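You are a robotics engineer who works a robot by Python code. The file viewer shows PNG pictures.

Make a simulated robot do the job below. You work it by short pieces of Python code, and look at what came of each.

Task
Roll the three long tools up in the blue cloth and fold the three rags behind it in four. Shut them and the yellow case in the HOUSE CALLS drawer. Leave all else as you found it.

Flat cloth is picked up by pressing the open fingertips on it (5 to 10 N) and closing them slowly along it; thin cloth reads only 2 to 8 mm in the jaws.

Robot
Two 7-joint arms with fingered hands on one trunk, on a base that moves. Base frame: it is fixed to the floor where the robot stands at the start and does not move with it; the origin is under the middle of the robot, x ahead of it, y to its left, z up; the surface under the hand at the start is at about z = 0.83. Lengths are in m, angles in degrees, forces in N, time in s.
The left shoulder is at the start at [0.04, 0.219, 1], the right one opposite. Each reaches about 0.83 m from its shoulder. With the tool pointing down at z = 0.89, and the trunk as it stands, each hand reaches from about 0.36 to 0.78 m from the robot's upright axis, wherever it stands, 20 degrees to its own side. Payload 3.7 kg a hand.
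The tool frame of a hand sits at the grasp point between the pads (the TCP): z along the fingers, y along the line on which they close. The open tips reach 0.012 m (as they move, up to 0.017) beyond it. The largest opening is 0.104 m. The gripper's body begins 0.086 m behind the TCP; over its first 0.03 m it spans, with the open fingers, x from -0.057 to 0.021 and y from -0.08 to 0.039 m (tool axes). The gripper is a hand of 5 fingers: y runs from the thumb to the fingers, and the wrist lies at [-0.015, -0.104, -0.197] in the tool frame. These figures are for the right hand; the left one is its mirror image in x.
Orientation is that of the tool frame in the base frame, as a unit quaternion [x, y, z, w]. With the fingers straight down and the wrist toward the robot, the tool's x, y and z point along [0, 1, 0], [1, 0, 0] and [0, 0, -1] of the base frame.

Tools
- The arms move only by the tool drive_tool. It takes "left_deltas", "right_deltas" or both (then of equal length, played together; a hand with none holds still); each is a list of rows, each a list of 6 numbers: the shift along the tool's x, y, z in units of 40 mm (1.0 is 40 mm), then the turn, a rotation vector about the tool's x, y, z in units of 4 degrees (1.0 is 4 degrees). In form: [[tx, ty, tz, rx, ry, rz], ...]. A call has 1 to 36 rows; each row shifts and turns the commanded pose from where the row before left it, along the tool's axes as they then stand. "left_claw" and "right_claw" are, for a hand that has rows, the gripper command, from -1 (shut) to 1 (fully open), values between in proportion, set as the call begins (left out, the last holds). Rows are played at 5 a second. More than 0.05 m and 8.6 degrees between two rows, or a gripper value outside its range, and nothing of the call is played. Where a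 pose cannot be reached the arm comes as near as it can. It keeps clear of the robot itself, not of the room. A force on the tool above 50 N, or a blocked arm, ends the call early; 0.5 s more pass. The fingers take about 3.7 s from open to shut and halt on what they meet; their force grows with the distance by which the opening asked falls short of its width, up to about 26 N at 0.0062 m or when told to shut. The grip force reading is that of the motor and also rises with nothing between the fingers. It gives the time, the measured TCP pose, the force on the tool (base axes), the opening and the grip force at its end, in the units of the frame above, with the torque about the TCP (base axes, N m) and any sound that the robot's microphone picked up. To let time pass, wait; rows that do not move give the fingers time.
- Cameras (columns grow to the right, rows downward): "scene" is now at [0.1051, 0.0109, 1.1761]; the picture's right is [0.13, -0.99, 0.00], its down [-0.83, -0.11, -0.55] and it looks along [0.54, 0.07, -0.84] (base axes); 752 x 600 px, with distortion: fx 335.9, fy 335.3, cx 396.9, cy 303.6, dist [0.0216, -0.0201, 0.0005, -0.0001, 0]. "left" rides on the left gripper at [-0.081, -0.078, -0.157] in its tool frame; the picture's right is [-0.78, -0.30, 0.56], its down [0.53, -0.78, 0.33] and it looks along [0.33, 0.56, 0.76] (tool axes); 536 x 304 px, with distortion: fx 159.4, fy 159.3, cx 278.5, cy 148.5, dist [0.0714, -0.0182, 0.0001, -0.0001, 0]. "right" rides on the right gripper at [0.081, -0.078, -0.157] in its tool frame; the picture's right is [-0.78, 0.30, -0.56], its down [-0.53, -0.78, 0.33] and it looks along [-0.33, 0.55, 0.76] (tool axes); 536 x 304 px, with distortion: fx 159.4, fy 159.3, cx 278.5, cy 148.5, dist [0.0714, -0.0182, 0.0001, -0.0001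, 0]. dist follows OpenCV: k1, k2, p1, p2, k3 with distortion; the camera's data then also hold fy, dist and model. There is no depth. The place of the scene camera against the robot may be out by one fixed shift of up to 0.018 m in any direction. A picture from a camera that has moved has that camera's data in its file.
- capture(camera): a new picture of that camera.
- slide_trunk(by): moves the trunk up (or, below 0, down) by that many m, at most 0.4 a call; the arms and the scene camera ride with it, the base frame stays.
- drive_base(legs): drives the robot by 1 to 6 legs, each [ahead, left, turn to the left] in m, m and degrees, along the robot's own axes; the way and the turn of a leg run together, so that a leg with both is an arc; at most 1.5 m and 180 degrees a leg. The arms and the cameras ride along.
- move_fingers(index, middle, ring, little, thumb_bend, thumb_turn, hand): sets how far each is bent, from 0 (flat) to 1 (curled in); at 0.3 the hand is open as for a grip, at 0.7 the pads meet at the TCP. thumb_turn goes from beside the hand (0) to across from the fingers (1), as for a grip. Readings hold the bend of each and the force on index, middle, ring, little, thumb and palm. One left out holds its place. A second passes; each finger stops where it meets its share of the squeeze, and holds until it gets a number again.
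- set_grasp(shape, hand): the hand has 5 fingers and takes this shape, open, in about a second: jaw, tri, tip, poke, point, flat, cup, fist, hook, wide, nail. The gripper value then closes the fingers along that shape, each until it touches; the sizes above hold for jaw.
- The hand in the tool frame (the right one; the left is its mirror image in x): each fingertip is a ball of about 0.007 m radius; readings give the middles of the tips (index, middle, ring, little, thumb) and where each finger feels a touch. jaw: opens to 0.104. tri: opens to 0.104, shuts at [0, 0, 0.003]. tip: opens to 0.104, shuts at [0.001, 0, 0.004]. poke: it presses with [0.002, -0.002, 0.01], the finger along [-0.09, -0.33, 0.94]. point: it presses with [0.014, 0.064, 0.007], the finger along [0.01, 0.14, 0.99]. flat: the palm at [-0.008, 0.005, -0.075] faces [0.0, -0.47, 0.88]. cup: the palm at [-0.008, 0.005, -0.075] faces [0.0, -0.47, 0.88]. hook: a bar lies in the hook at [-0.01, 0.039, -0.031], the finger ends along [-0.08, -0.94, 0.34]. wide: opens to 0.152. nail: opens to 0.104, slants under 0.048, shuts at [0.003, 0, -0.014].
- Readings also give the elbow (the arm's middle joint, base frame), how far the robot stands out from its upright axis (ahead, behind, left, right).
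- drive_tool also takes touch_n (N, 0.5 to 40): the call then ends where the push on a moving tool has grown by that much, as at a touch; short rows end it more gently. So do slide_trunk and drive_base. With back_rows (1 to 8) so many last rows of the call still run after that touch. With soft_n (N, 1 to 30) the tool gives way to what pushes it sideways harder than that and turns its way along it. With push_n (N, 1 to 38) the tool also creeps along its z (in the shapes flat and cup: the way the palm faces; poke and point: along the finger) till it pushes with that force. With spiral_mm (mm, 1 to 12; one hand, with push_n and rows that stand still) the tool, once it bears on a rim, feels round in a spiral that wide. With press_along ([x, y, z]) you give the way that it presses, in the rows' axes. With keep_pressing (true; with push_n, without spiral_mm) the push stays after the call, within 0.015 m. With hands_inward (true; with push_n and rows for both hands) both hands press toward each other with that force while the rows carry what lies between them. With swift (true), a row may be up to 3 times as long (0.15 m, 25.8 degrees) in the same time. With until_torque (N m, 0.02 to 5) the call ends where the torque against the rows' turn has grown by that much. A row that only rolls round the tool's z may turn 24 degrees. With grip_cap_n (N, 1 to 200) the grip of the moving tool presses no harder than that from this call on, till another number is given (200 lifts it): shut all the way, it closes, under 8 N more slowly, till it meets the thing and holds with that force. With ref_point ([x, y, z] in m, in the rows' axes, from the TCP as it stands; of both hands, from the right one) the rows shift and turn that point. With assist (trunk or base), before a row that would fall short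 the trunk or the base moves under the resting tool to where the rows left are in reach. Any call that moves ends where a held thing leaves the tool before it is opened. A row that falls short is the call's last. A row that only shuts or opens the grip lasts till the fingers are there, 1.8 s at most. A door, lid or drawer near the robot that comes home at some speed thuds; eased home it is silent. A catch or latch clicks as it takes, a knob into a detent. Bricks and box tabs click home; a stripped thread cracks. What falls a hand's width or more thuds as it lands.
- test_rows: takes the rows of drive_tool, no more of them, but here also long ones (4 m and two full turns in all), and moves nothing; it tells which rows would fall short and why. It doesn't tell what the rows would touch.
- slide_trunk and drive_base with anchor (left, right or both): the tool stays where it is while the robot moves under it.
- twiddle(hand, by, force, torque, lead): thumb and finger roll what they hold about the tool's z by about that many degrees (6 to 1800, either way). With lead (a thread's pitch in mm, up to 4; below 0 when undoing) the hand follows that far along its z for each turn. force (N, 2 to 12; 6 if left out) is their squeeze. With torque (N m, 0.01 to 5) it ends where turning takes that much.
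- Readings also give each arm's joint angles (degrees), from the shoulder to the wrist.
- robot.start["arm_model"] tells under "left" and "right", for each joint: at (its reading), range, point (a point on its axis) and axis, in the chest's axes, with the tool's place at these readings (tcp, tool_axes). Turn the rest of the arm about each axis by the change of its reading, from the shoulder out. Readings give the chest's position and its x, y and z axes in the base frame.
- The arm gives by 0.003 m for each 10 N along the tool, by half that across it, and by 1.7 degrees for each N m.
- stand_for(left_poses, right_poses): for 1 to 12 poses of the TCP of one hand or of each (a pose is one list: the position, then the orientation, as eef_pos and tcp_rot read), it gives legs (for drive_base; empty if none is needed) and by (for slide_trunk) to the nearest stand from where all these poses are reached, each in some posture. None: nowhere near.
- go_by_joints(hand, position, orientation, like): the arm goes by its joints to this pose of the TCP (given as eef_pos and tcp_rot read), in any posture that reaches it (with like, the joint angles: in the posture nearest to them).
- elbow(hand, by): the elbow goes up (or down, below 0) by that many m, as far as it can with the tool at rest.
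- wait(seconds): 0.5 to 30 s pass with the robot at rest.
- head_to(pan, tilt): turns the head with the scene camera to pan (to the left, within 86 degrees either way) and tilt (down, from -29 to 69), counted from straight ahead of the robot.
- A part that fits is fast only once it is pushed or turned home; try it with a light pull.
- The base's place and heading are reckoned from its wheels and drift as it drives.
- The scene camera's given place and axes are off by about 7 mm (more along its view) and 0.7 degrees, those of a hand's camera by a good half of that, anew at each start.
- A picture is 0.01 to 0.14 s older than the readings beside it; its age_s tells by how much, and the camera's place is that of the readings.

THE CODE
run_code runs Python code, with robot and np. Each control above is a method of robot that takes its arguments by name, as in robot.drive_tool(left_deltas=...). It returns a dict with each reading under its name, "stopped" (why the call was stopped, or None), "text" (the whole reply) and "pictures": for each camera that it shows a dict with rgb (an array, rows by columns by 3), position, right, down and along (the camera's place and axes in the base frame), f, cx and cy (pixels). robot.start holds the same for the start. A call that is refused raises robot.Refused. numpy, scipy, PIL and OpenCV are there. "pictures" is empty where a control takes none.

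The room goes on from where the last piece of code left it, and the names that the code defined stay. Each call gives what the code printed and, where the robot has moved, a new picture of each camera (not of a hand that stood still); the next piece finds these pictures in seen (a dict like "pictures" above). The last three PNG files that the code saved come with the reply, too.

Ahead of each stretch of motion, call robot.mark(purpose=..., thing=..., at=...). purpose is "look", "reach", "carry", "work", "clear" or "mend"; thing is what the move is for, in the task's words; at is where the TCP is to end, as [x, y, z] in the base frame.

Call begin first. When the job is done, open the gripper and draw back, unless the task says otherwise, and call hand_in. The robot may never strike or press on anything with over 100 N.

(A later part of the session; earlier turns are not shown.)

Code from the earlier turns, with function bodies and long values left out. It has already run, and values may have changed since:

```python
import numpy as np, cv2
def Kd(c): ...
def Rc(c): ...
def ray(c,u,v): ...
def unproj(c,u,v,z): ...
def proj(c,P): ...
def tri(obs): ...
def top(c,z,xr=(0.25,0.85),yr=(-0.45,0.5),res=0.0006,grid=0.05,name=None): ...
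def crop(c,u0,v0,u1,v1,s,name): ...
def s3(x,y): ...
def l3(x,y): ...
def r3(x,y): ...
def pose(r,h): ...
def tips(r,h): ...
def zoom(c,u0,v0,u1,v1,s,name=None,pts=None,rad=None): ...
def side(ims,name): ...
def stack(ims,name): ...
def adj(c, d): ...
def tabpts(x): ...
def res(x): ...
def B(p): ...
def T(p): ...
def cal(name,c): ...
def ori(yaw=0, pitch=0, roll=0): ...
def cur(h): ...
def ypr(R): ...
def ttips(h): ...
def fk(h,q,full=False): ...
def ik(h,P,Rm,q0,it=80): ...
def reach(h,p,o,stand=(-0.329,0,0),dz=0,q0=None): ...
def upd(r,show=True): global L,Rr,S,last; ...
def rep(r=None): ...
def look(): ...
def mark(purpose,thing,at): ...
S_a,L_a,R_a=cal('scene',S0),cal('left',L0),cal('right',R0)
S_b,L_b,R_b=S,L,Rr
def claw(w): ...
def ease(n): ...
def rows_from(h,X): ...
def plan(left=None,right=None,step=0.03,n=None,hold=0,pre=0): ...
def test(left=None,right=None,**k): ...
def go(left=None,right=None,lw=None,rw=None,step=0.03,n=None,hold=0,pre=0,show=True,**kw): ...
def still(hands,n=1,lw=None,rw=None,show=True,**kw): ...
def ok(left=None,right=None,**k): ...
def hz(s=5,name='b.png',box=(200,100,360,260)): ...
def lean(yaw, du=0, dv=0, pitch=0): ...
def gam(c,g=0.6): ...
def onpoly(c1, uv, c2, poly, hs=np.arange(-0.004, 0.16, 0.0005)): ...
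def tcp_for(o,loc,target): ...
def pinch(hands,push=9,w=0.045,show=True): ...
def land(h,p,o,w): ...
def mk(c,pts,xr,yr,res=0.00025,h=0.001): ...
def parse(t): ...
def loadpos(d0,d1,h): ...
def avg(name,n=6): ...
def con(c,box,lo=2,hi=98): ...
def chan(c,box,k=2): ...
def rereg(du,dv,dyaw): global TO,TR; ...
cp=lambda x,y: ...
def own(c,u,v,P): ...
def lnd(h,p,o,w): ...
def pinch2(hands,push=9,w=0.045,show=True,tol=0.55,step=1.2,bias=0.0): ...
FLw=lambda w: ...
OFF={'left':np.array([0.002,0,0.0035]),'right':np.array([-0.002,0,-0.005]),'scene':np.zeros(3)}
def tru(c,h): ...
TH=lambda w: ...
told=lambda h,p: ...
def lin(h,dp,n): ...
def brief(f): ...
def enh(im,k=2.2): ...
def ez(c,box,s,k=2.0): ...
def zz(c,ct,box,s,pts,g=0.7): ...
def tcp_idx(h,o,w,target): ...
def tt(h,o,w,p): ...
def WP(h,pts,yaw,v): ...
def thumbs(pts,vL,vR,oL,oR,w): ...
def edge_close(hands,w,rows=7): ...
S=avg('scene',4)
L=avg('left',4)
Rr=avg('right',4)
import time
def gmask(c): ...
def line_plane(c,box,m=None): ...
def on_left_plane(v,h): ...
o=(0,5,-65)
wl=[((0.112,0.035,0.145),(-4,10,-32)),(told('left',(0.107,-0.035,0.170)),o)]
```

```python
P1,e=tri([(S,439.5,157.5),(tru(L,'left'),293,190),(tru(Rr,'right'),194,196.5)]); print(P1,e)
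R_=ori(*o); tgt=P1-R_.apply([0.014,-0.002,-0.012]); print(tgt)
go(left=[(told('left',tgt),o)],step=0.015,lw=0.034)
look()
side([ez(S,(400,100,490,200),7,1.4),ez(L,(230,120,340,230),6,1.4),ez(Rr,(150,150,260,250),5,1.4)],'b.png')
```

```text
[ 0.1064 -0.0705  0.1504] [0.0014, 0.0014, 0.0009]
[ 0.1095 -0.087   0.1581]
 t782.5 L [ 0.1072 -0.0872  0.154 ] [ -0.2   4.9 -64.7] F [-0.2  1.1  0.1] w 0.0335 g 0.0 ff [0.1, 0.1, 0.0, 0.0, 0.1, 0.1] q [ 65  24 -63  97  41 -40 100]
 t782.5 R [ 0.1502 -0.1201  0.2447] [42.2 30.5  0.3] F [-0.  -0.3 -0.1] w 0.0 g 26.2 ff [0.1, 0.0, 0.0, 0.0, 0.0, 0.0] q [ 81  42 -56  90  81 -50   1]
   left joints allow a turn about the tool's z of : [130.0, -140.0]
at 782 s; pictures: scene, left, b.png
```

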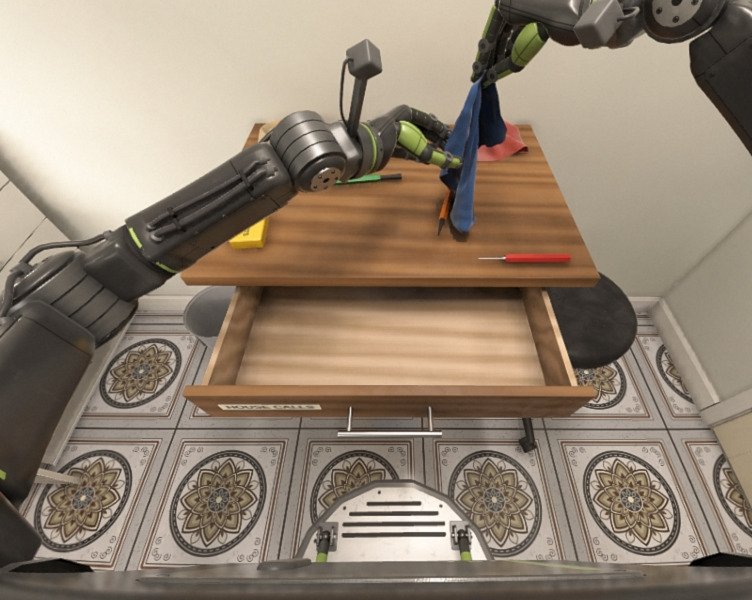

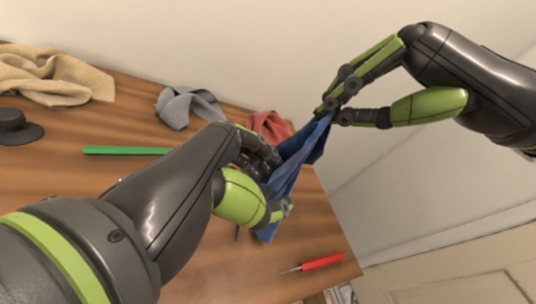

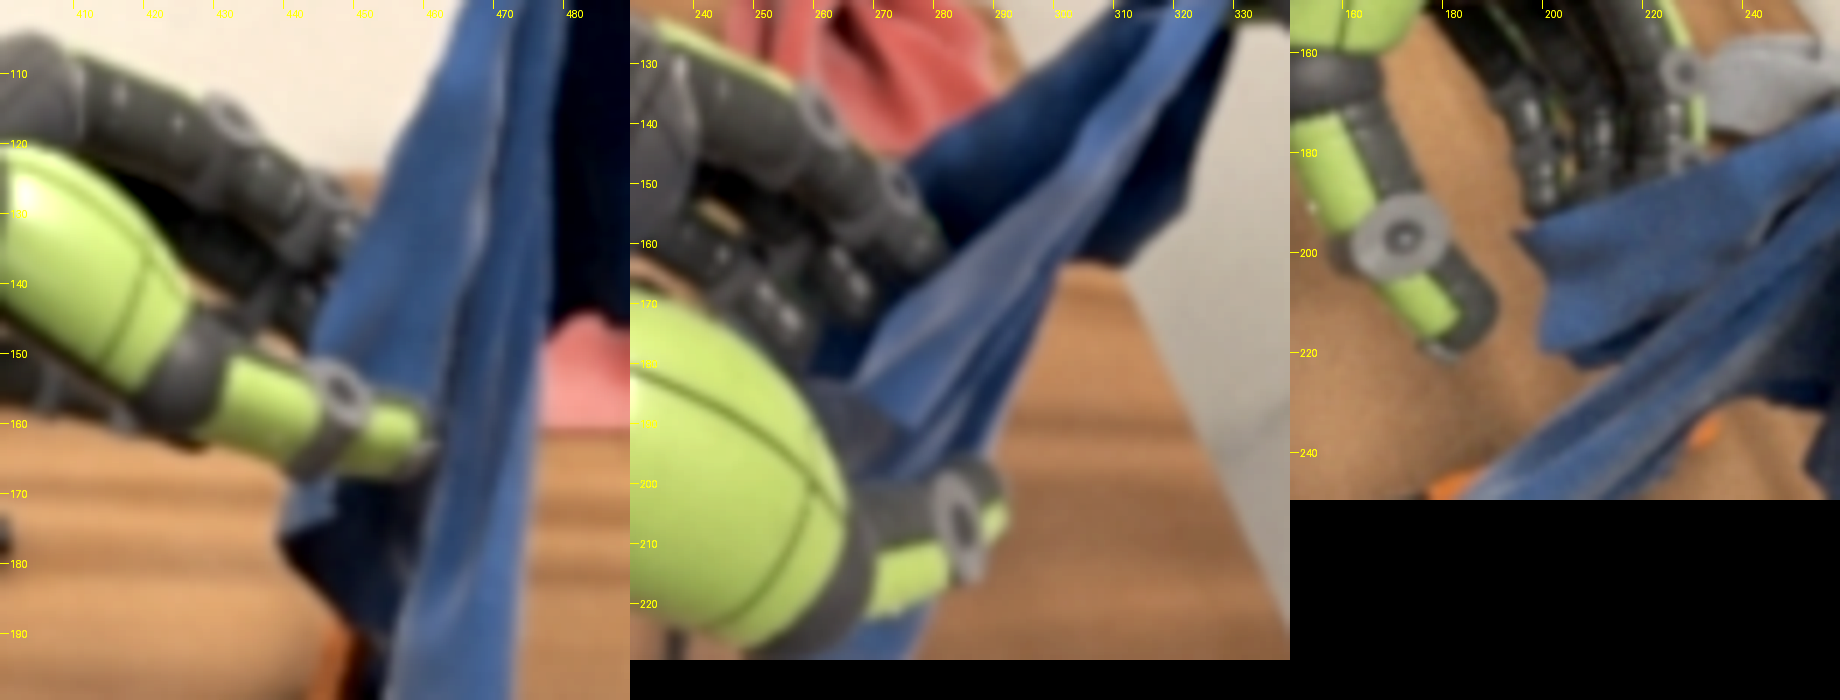

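```python
r=still(['left'],7,lw=0)
look()
side([ez(S,(400,100,490,200),7,1.4),ez(L,(230,120,340,230),6,1.4),ez(Rr,(150,150,260,250),5,1.4)],'b.png')
```

```text
t785.8 L [ 0.107  -0.087   0.1543] [ -0.2   4.9 -64.7] F [-0.2  0.9  0.5] w 0.0 g 25.2 ff [0.0, 0.0, 0.0, 0.0, 0.1, 0.0] q [ 65  24 -63  97  41 -40 100]
 t785.8 R [ 0.1501 -0.1201  0.2447] [42.2 30.5  0.3] F [-0.4 -0.2 -0.3] w 0.0 g 26.2 ff [0.0, 0.1, 0.0, 0.0, 0.0, 0.0] q [ 81  42 -56  90  81 -50   1]
   left_mean force : [0.17, 1.06, 0.17]
   right_mean force : [-0.27, -0.26, -0.15]
   left joints allow a turn about the tool's z of : [130.0, -140.0]
at 786 s; pictures: scene, left, b.png
```

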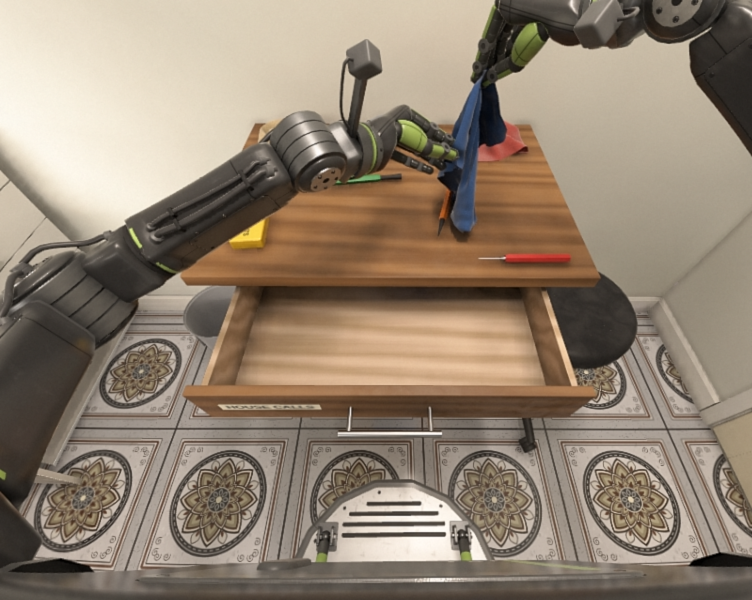

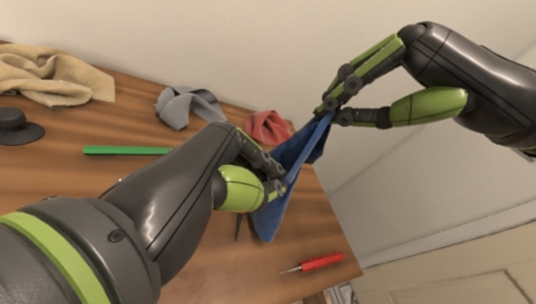

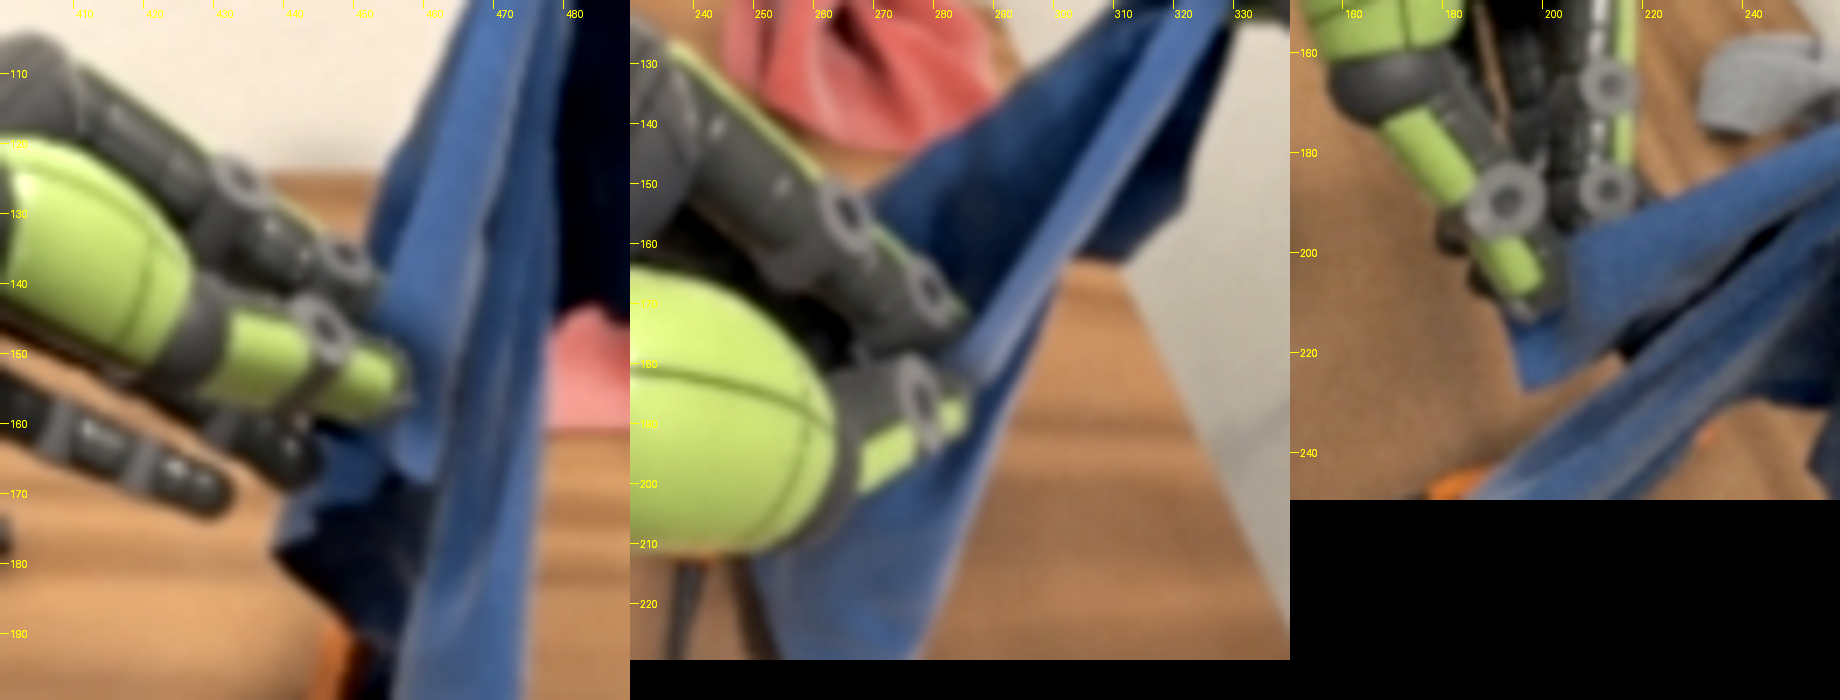

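```python
mark('mend','blue cloth',(0.10,0.05,0.32))
wl=[((0.105,-0.05,0.21),(0,10,-58)),((0.10,0.02,0.28),(-4,22,-45)),((0.09,0.05,0.325),(-8,32,-35))]
wr=[((0.135,-0.17,0.255),(36,28,8)),((0.10,-0.22,0.22),(20,20,28)),((0.08,-0.19,0.17),(8,12,45))]
if ok(wl,wr): go(wl,wr,rw=0.042,pre=2,step=0.03)
look()
ez(S,(300,0,520,270),5,1.4).save('a.png')
side([ez(L,(200,60,460,304),4,1.4),ez(Rr,(150,0,360,220),4,1.4)],'b.png')
```

```text
t790.1 L [0.0888 0.0501 0.3247] [ -8.2  32.2 -35. ] F [-0.4  1.1 -0.4] w 0.0 g 26.6 ff [0.0, 0.0, 0.0, 0.1, 0.0, 0.0] q [ 91  38 -61 112  45 -70  89]
 t790.1 R [ 0.0798 -0.1905  0.1707] [ 8.  11.8 44.6] F [-0.5 -0.5  0.1] w 0.0424 g 0.1 ff [0.0, 0.0, 0.1, 0.0, 0.0, 0.1] q [ 66  63 -54 105  86 -44  50]
   left joints allow a turn about the tool's z of : [50.0, -110.0]
   right joints allow a turn about the tool's z of : [160.0, -130.0]
at 790 s; pictures: scene, right, left, a.png, b.png
```

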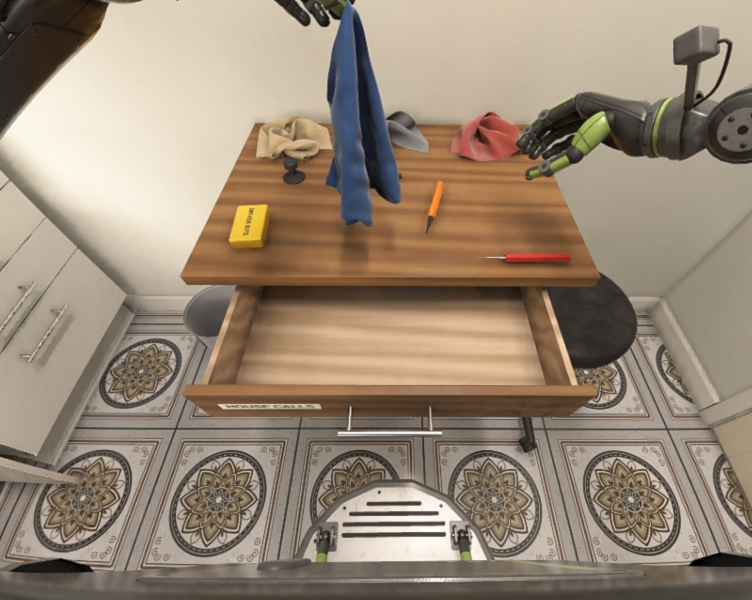

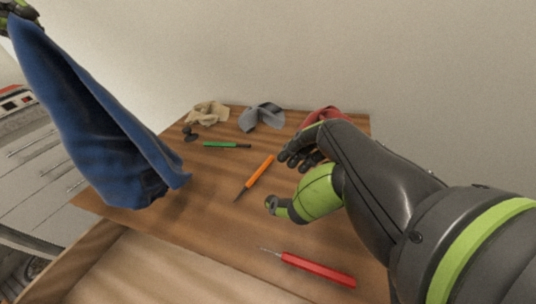

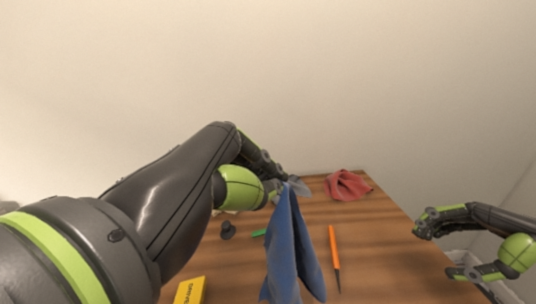

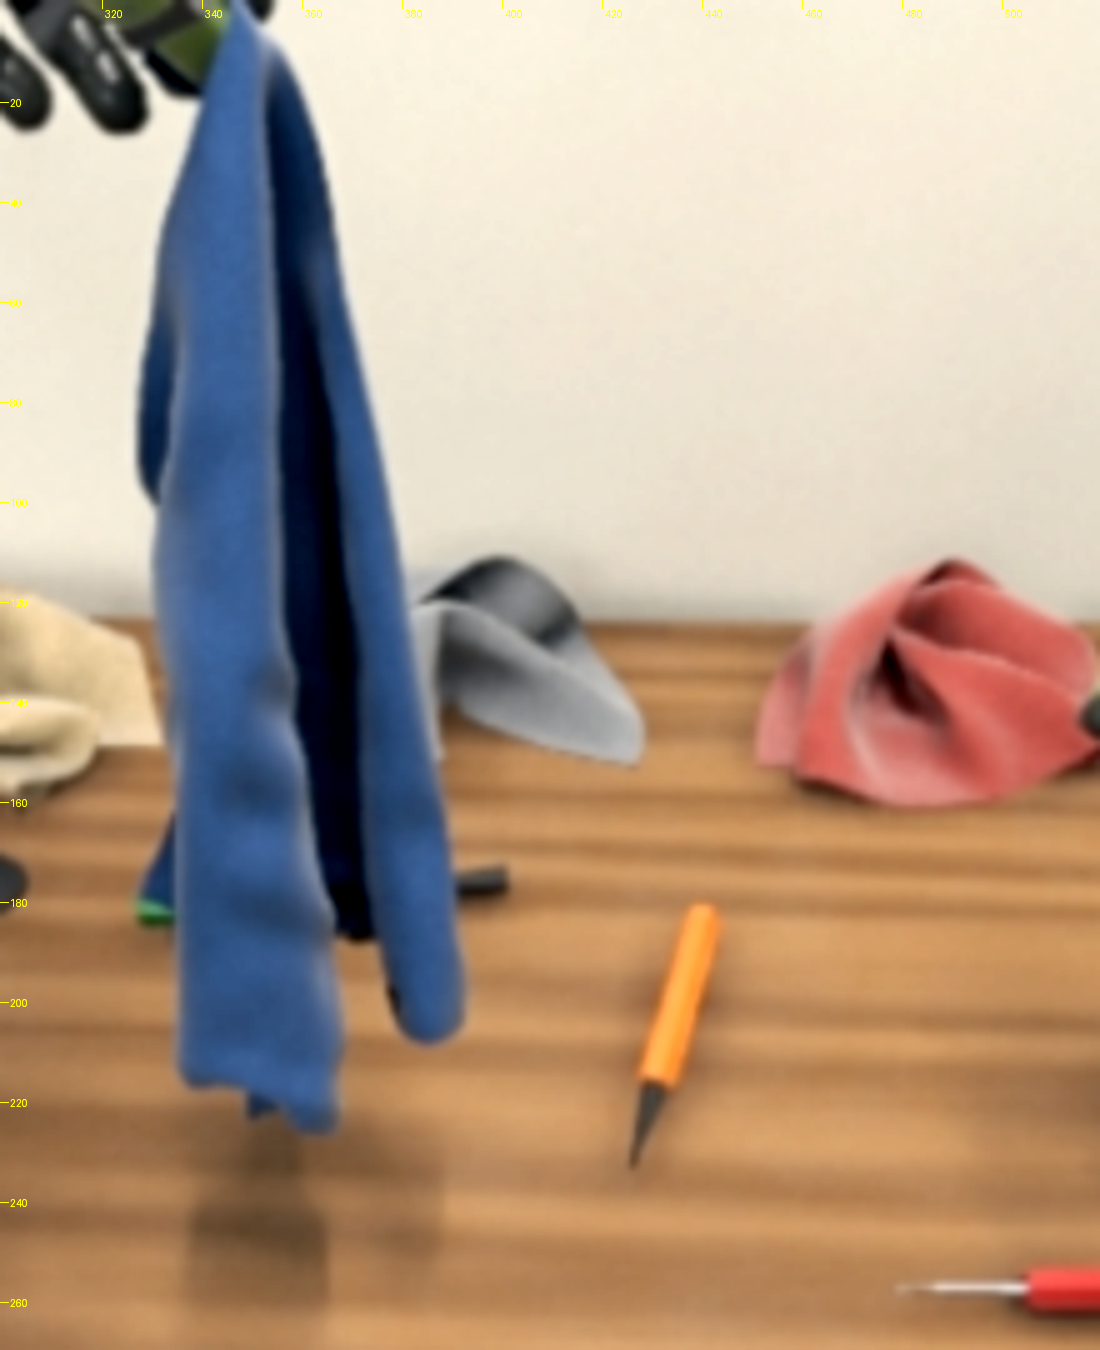

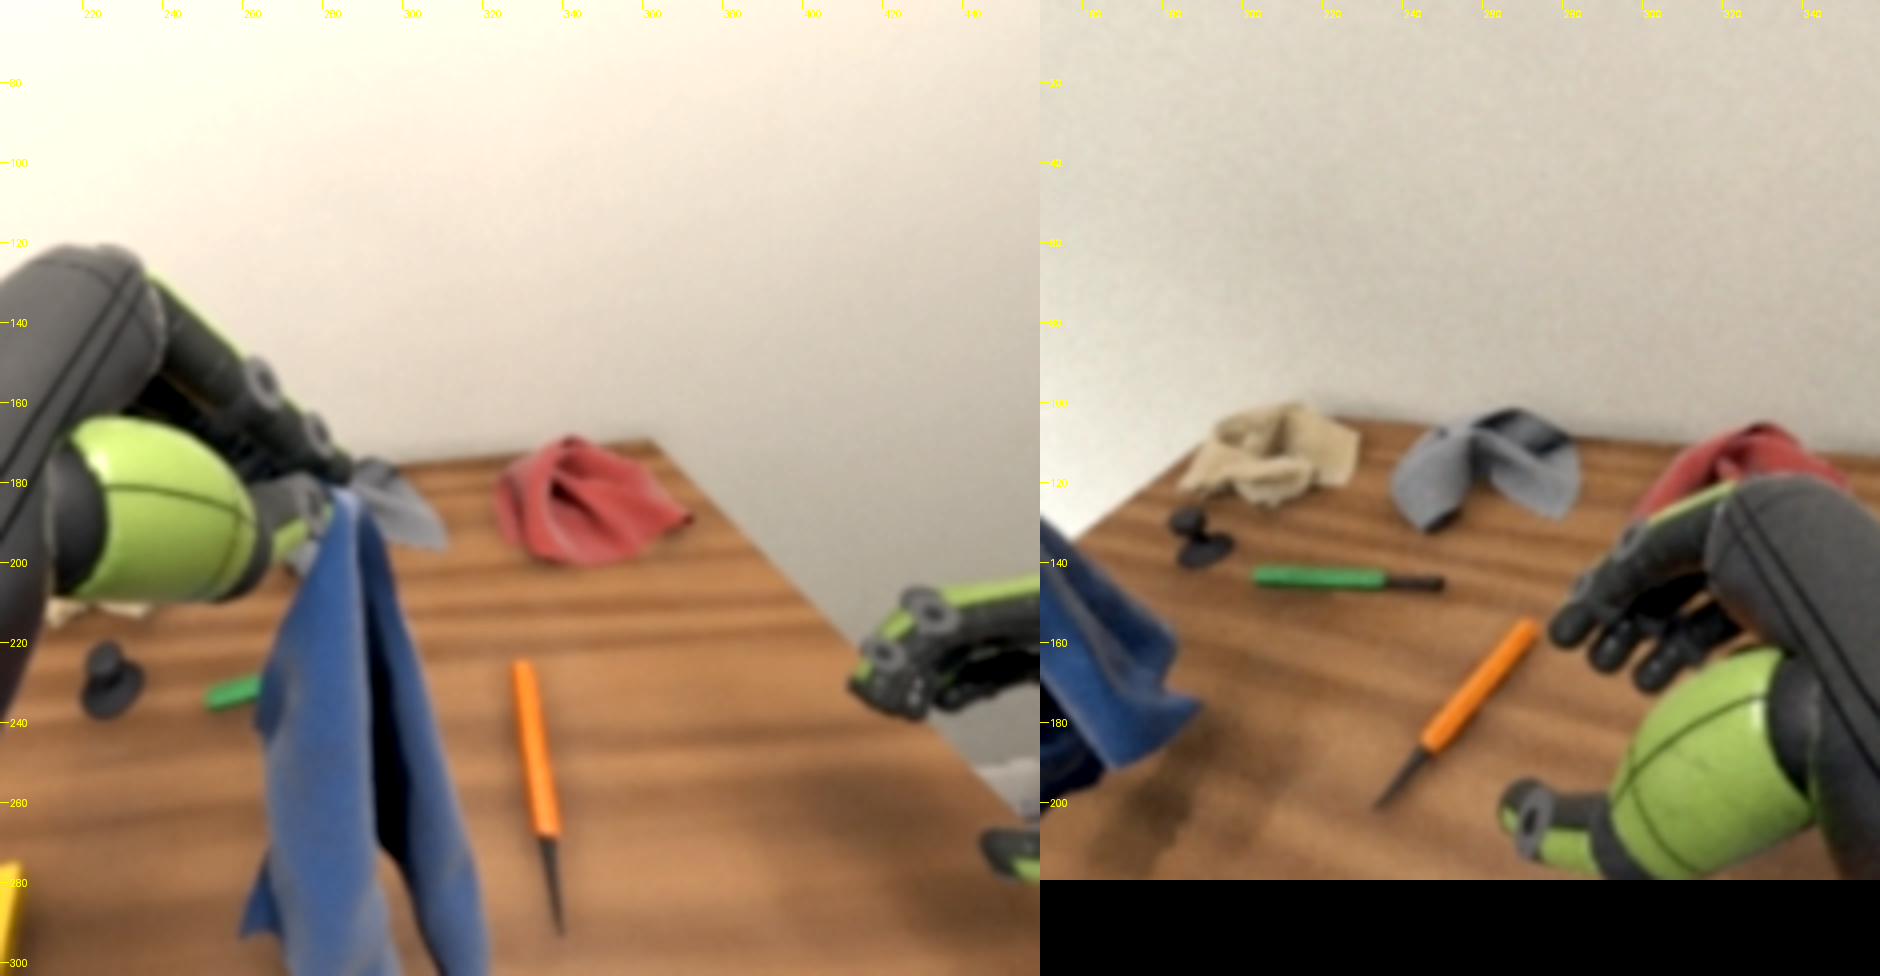

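```python
Sa=avg('scene',4); La=avg('left',4); Ra=avg('right',6); Lt=tru(La,'left'); Rt=tru(Ra,'right')
def gz(c,box,s,g=0.6,k=1.4): return enh(zoom(gam(c,g),*box,s),k)
side([gz(Sa,(310,0,410,240),6),gz(Lt,(240,170,340,304),8)],'a.png')
gz(Ra,(0,0,210,220),6).save('b.png')
```

```text
at 794 s; pictures: a.png, b.png
```

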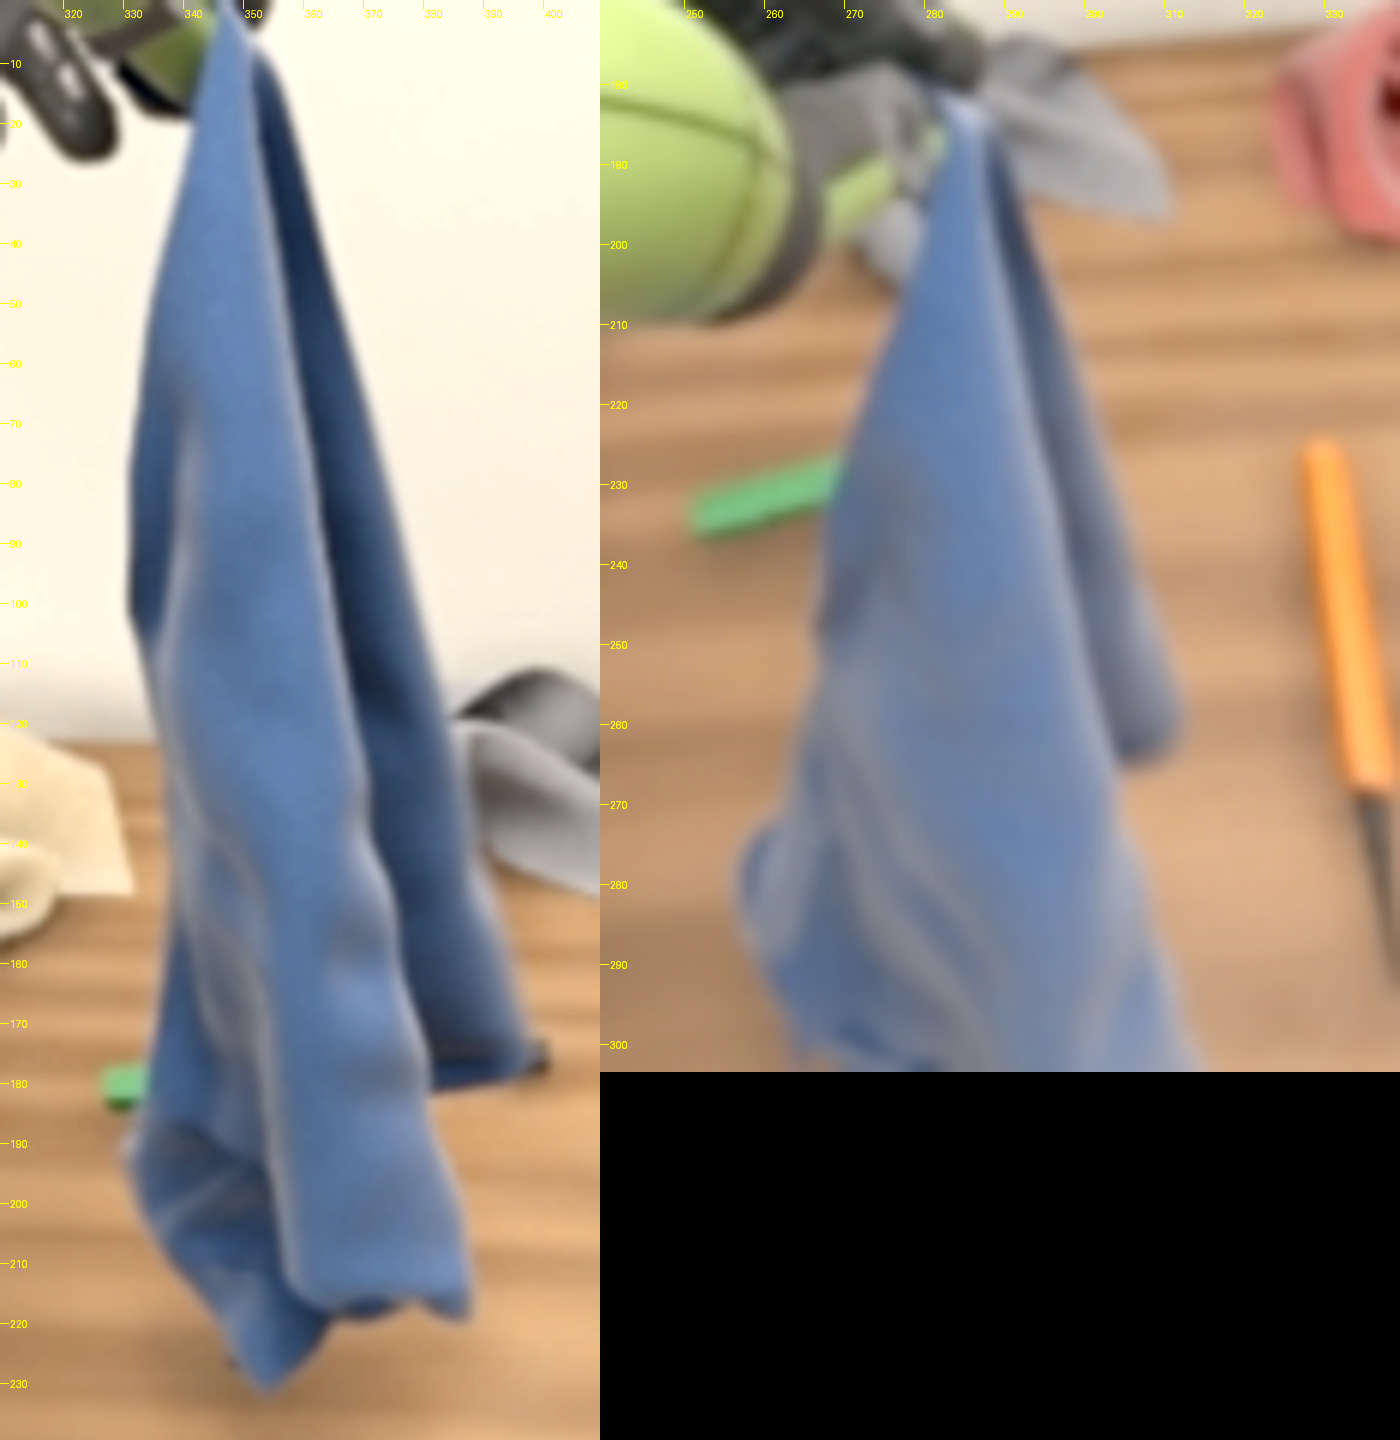

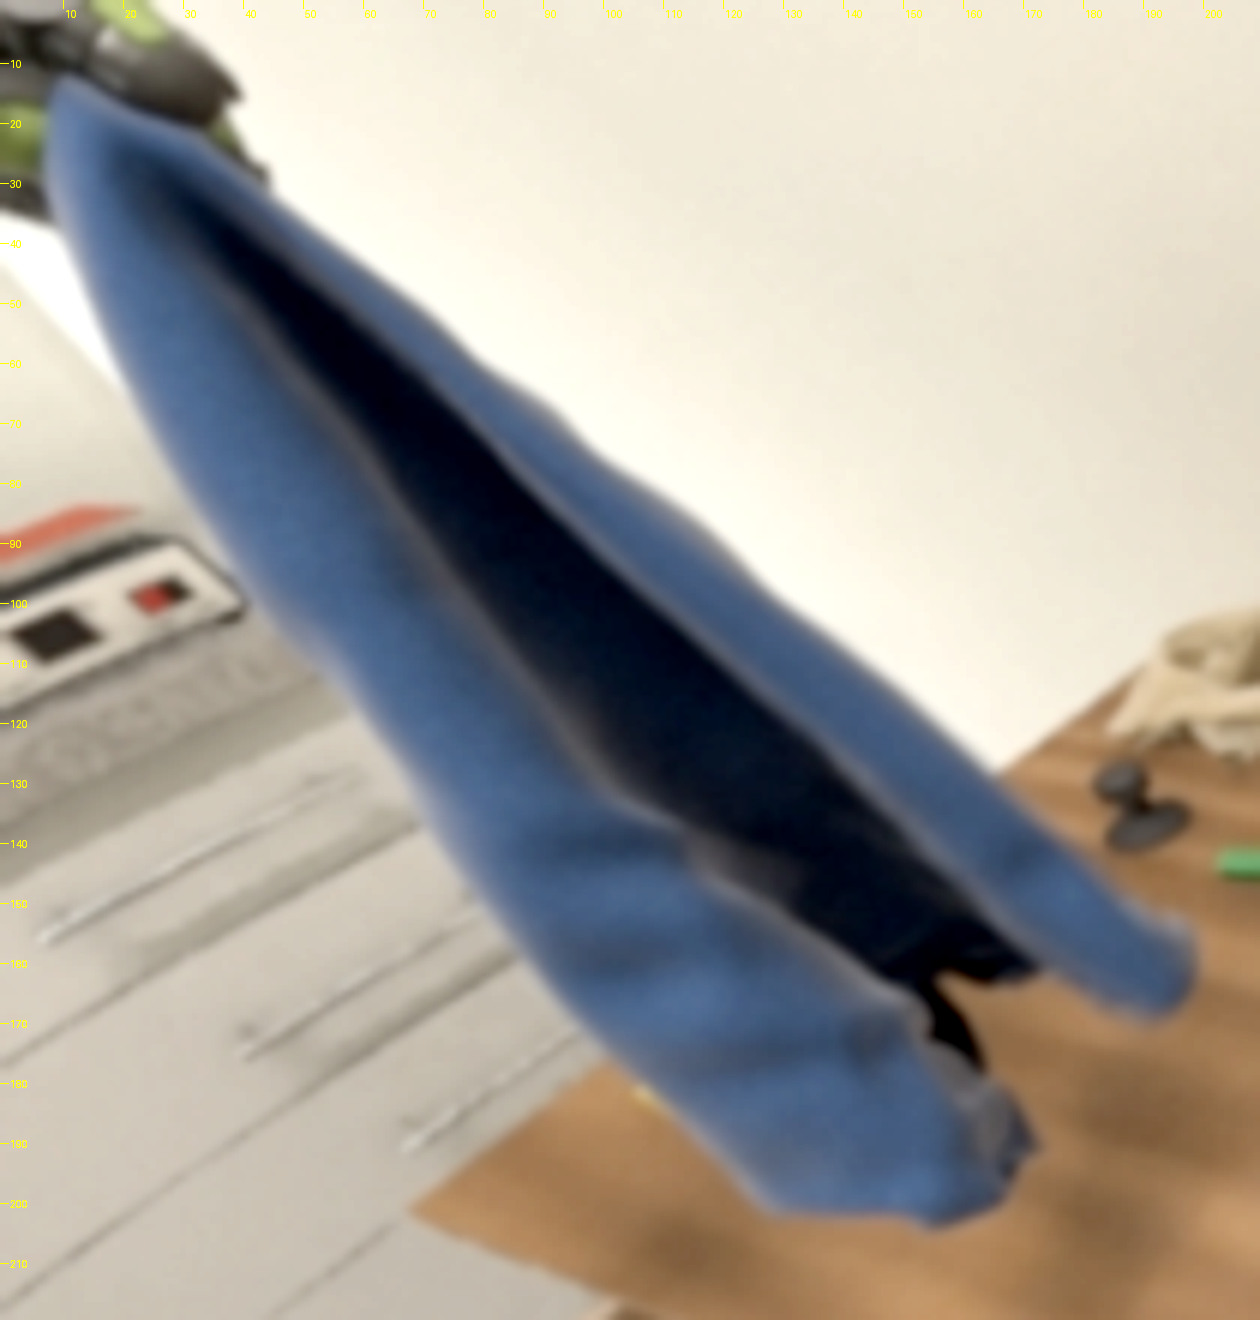

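```python
a0=avg('scene',1); time.sleep(2.5)
Sa=avg('scene',3); La=avg('left',3); Ra=avg('right',4); Lt=tru(La,'left'); Rt=tru(Ra,'right'); a1=avg('scene',1)
side([gz(a0,(310,0,410,240),5),gz(Sa,(310,0,410,240),5),gz(a1,(310,0,410,240),5)],'a.png')
side([gz(Ra,(0,0,210,220),5),gz(Lt,(240,170,340,304),7)],'b.png')
```

```text
at 800 s; pictures: a.png, b.png
```

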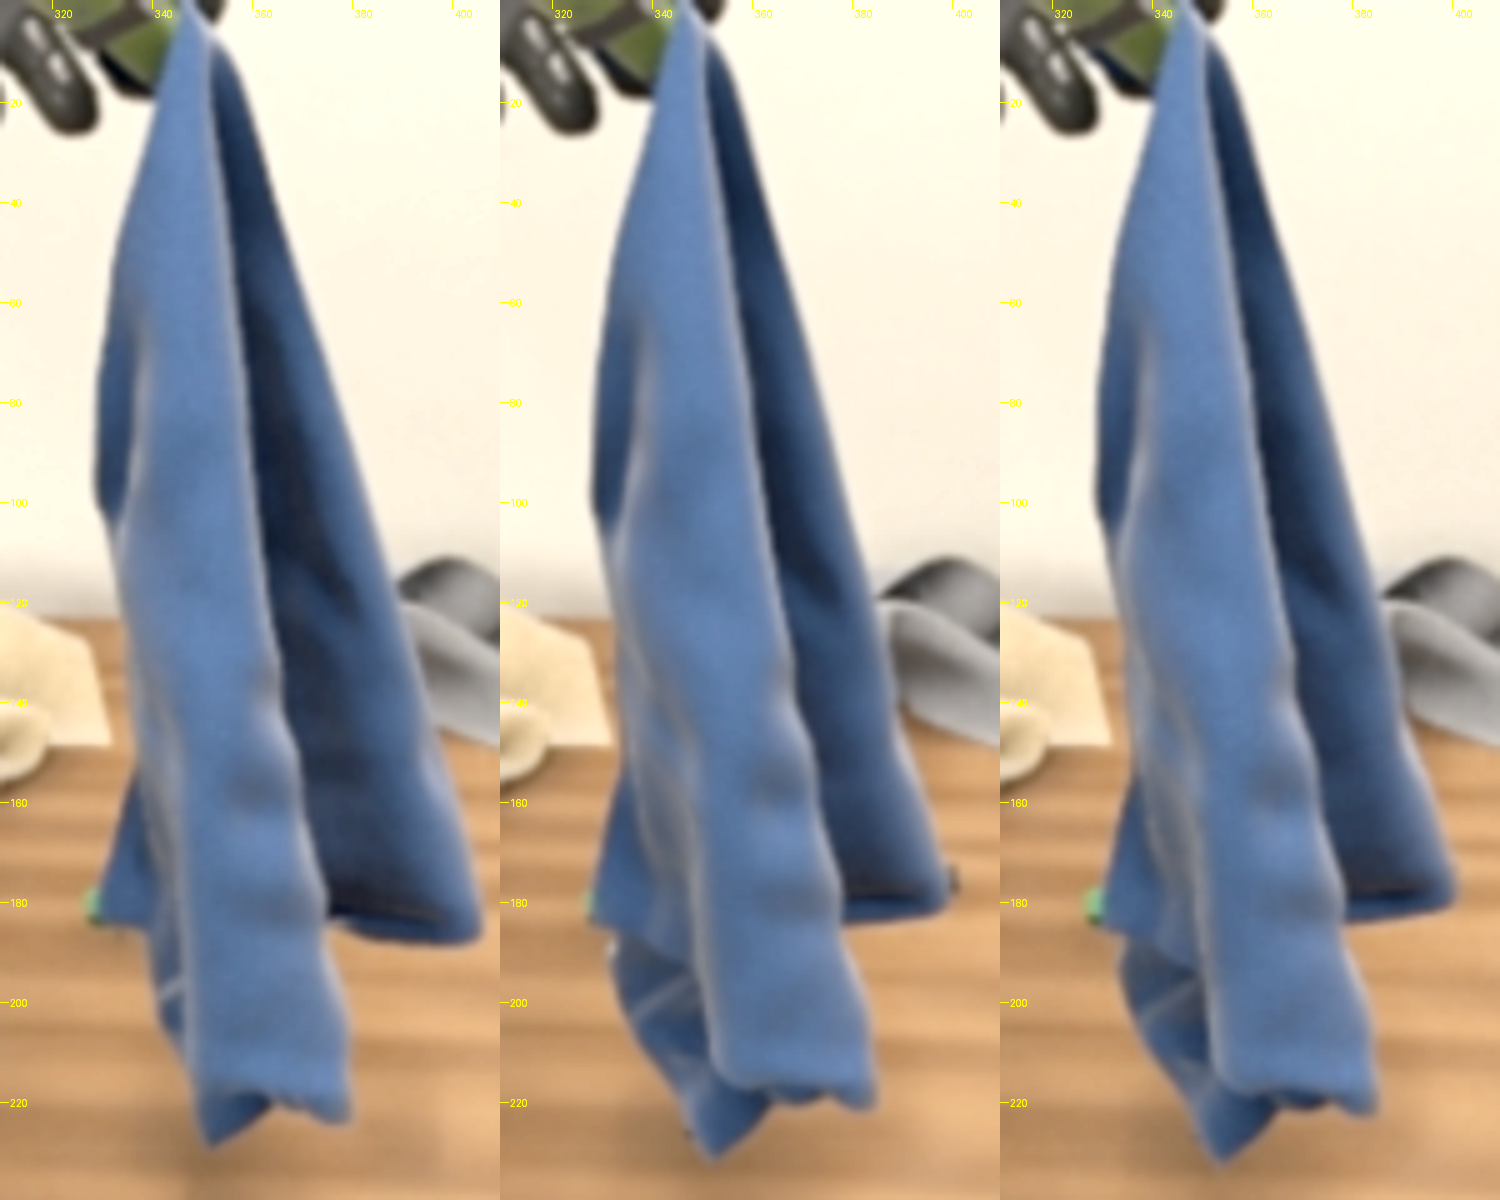

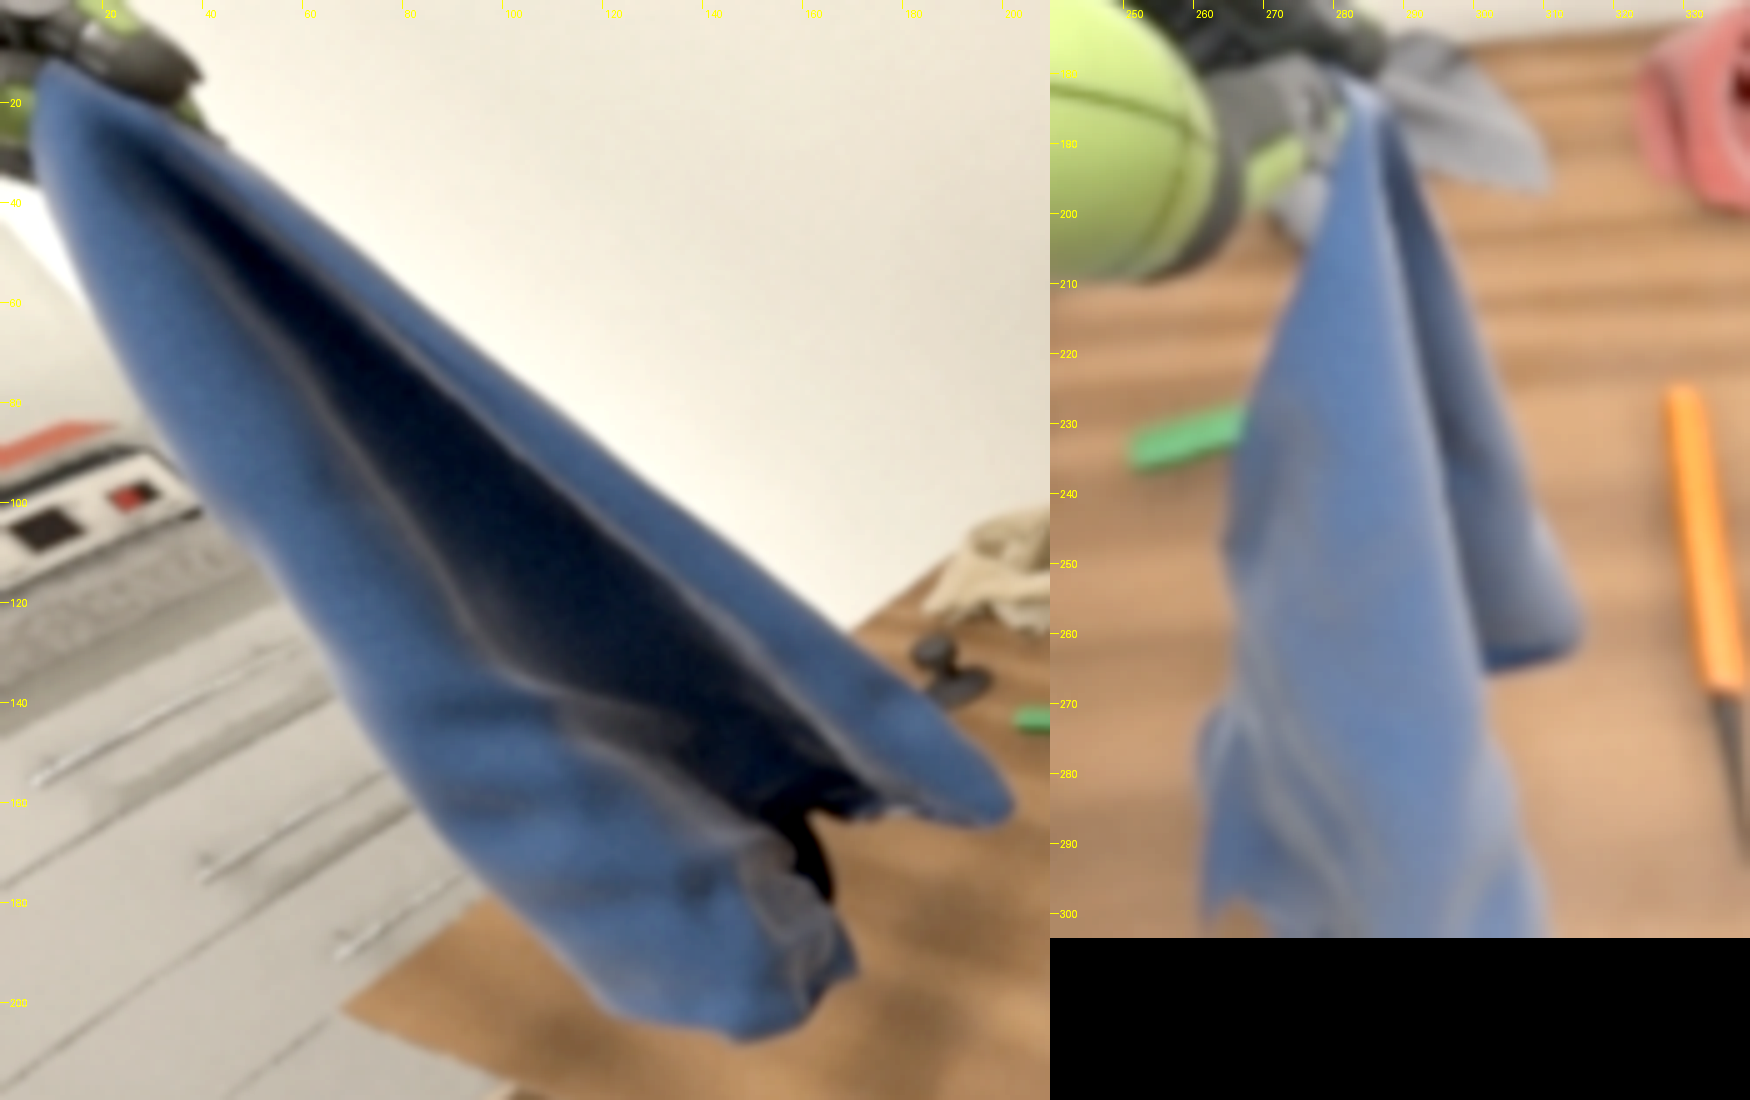

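```python
Sa=avg('scene',2); La=avg('left',2); Ra=avg('right',3); Lt=tru(La,'left'); Rt=tru(Ra,'right')
side([gz(Sa,(320,130,420,240),7),gz(Lt,(270,210,340,290),7),gz(Ra,(120,110,215,215),7)],'a.png')
def epi(c1,x,y,c2,ts):
    o,r=ray(c1,x,y); P=np.array([o+r*t for t in ts]); return P,proj(c2,P)
G=cur('left')[0]+OFF['left']
for xy in [(200,161),(175,162)]:
    P,q=epi(Rt,*xy,Sa,np.arange(0.38,0.52,0.02))
    for p_,q_,l_ in zip(P,q,proj(Lt,P)): print(xy,p_.round(3),q_.round(1),l_.round(1),round(np.linalg.norm(p_-G),3))
```

```text
(200, 161) [0.132 0.013 0.087] [383.6 183. ] [300.7 257.8] 0.247
(200, 161) [0.14  0.027 0.075] [376.  186.3] [293.7 257.7] 0.259
(200, 161) [0.148 0.04  0.063] [368.8 189.4] [287.2 257.7] 0.272
(200, 161) [0.156 0.054 0.05 ] [361.9 192.4] [281.2 257.7] 0.285
(200, 161) [0.164 0.067 0.038] [355.3 195.2] [275.5 257.7] 0.3
(200, 161) [0.173 0.081 0.026] [349.1 197.9] [270.1 257.7] 0.315
(200, 161) [0.181 0.094 0.013] [343.1 200.4] [265.1 257.7] 0.33
(200, 161) [0.189 0.108 0.001] [337.4 202.9] [260.3 257.8] 0.346
(175, 162) [0.106 0.042 0.106] [364.8 182.4] [288.5 269. ] 0.223
(175, 162) [0.113 0.057 0.095] [356.3 185.9] [280.5 269.2] 0.235
(175, 162) [0.12  0.072 0.083] [348.1 189.2] [273.  269.4] 0.248
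(175, 162) [0.127 0.087 0.072] [340.3 192.3] [266.  269.6] 0.262
(175, 162) [0.134 0.102 0.061] [332.9 195.3] [259.5 269.9] 0.276
(175, 162) [0.141 0.117 0.049] [325.8 198.1] [253.3 270.1] 0.291
(175, 162) [0.147 0.132 0.038] [319.  200.9] [247.4 270.3] 0.307
(175, 162) [0.154 0.147 0.027] [312.4 203.5] [241.8 270.5] 0.323
at 803 s; pictures: a.png
```

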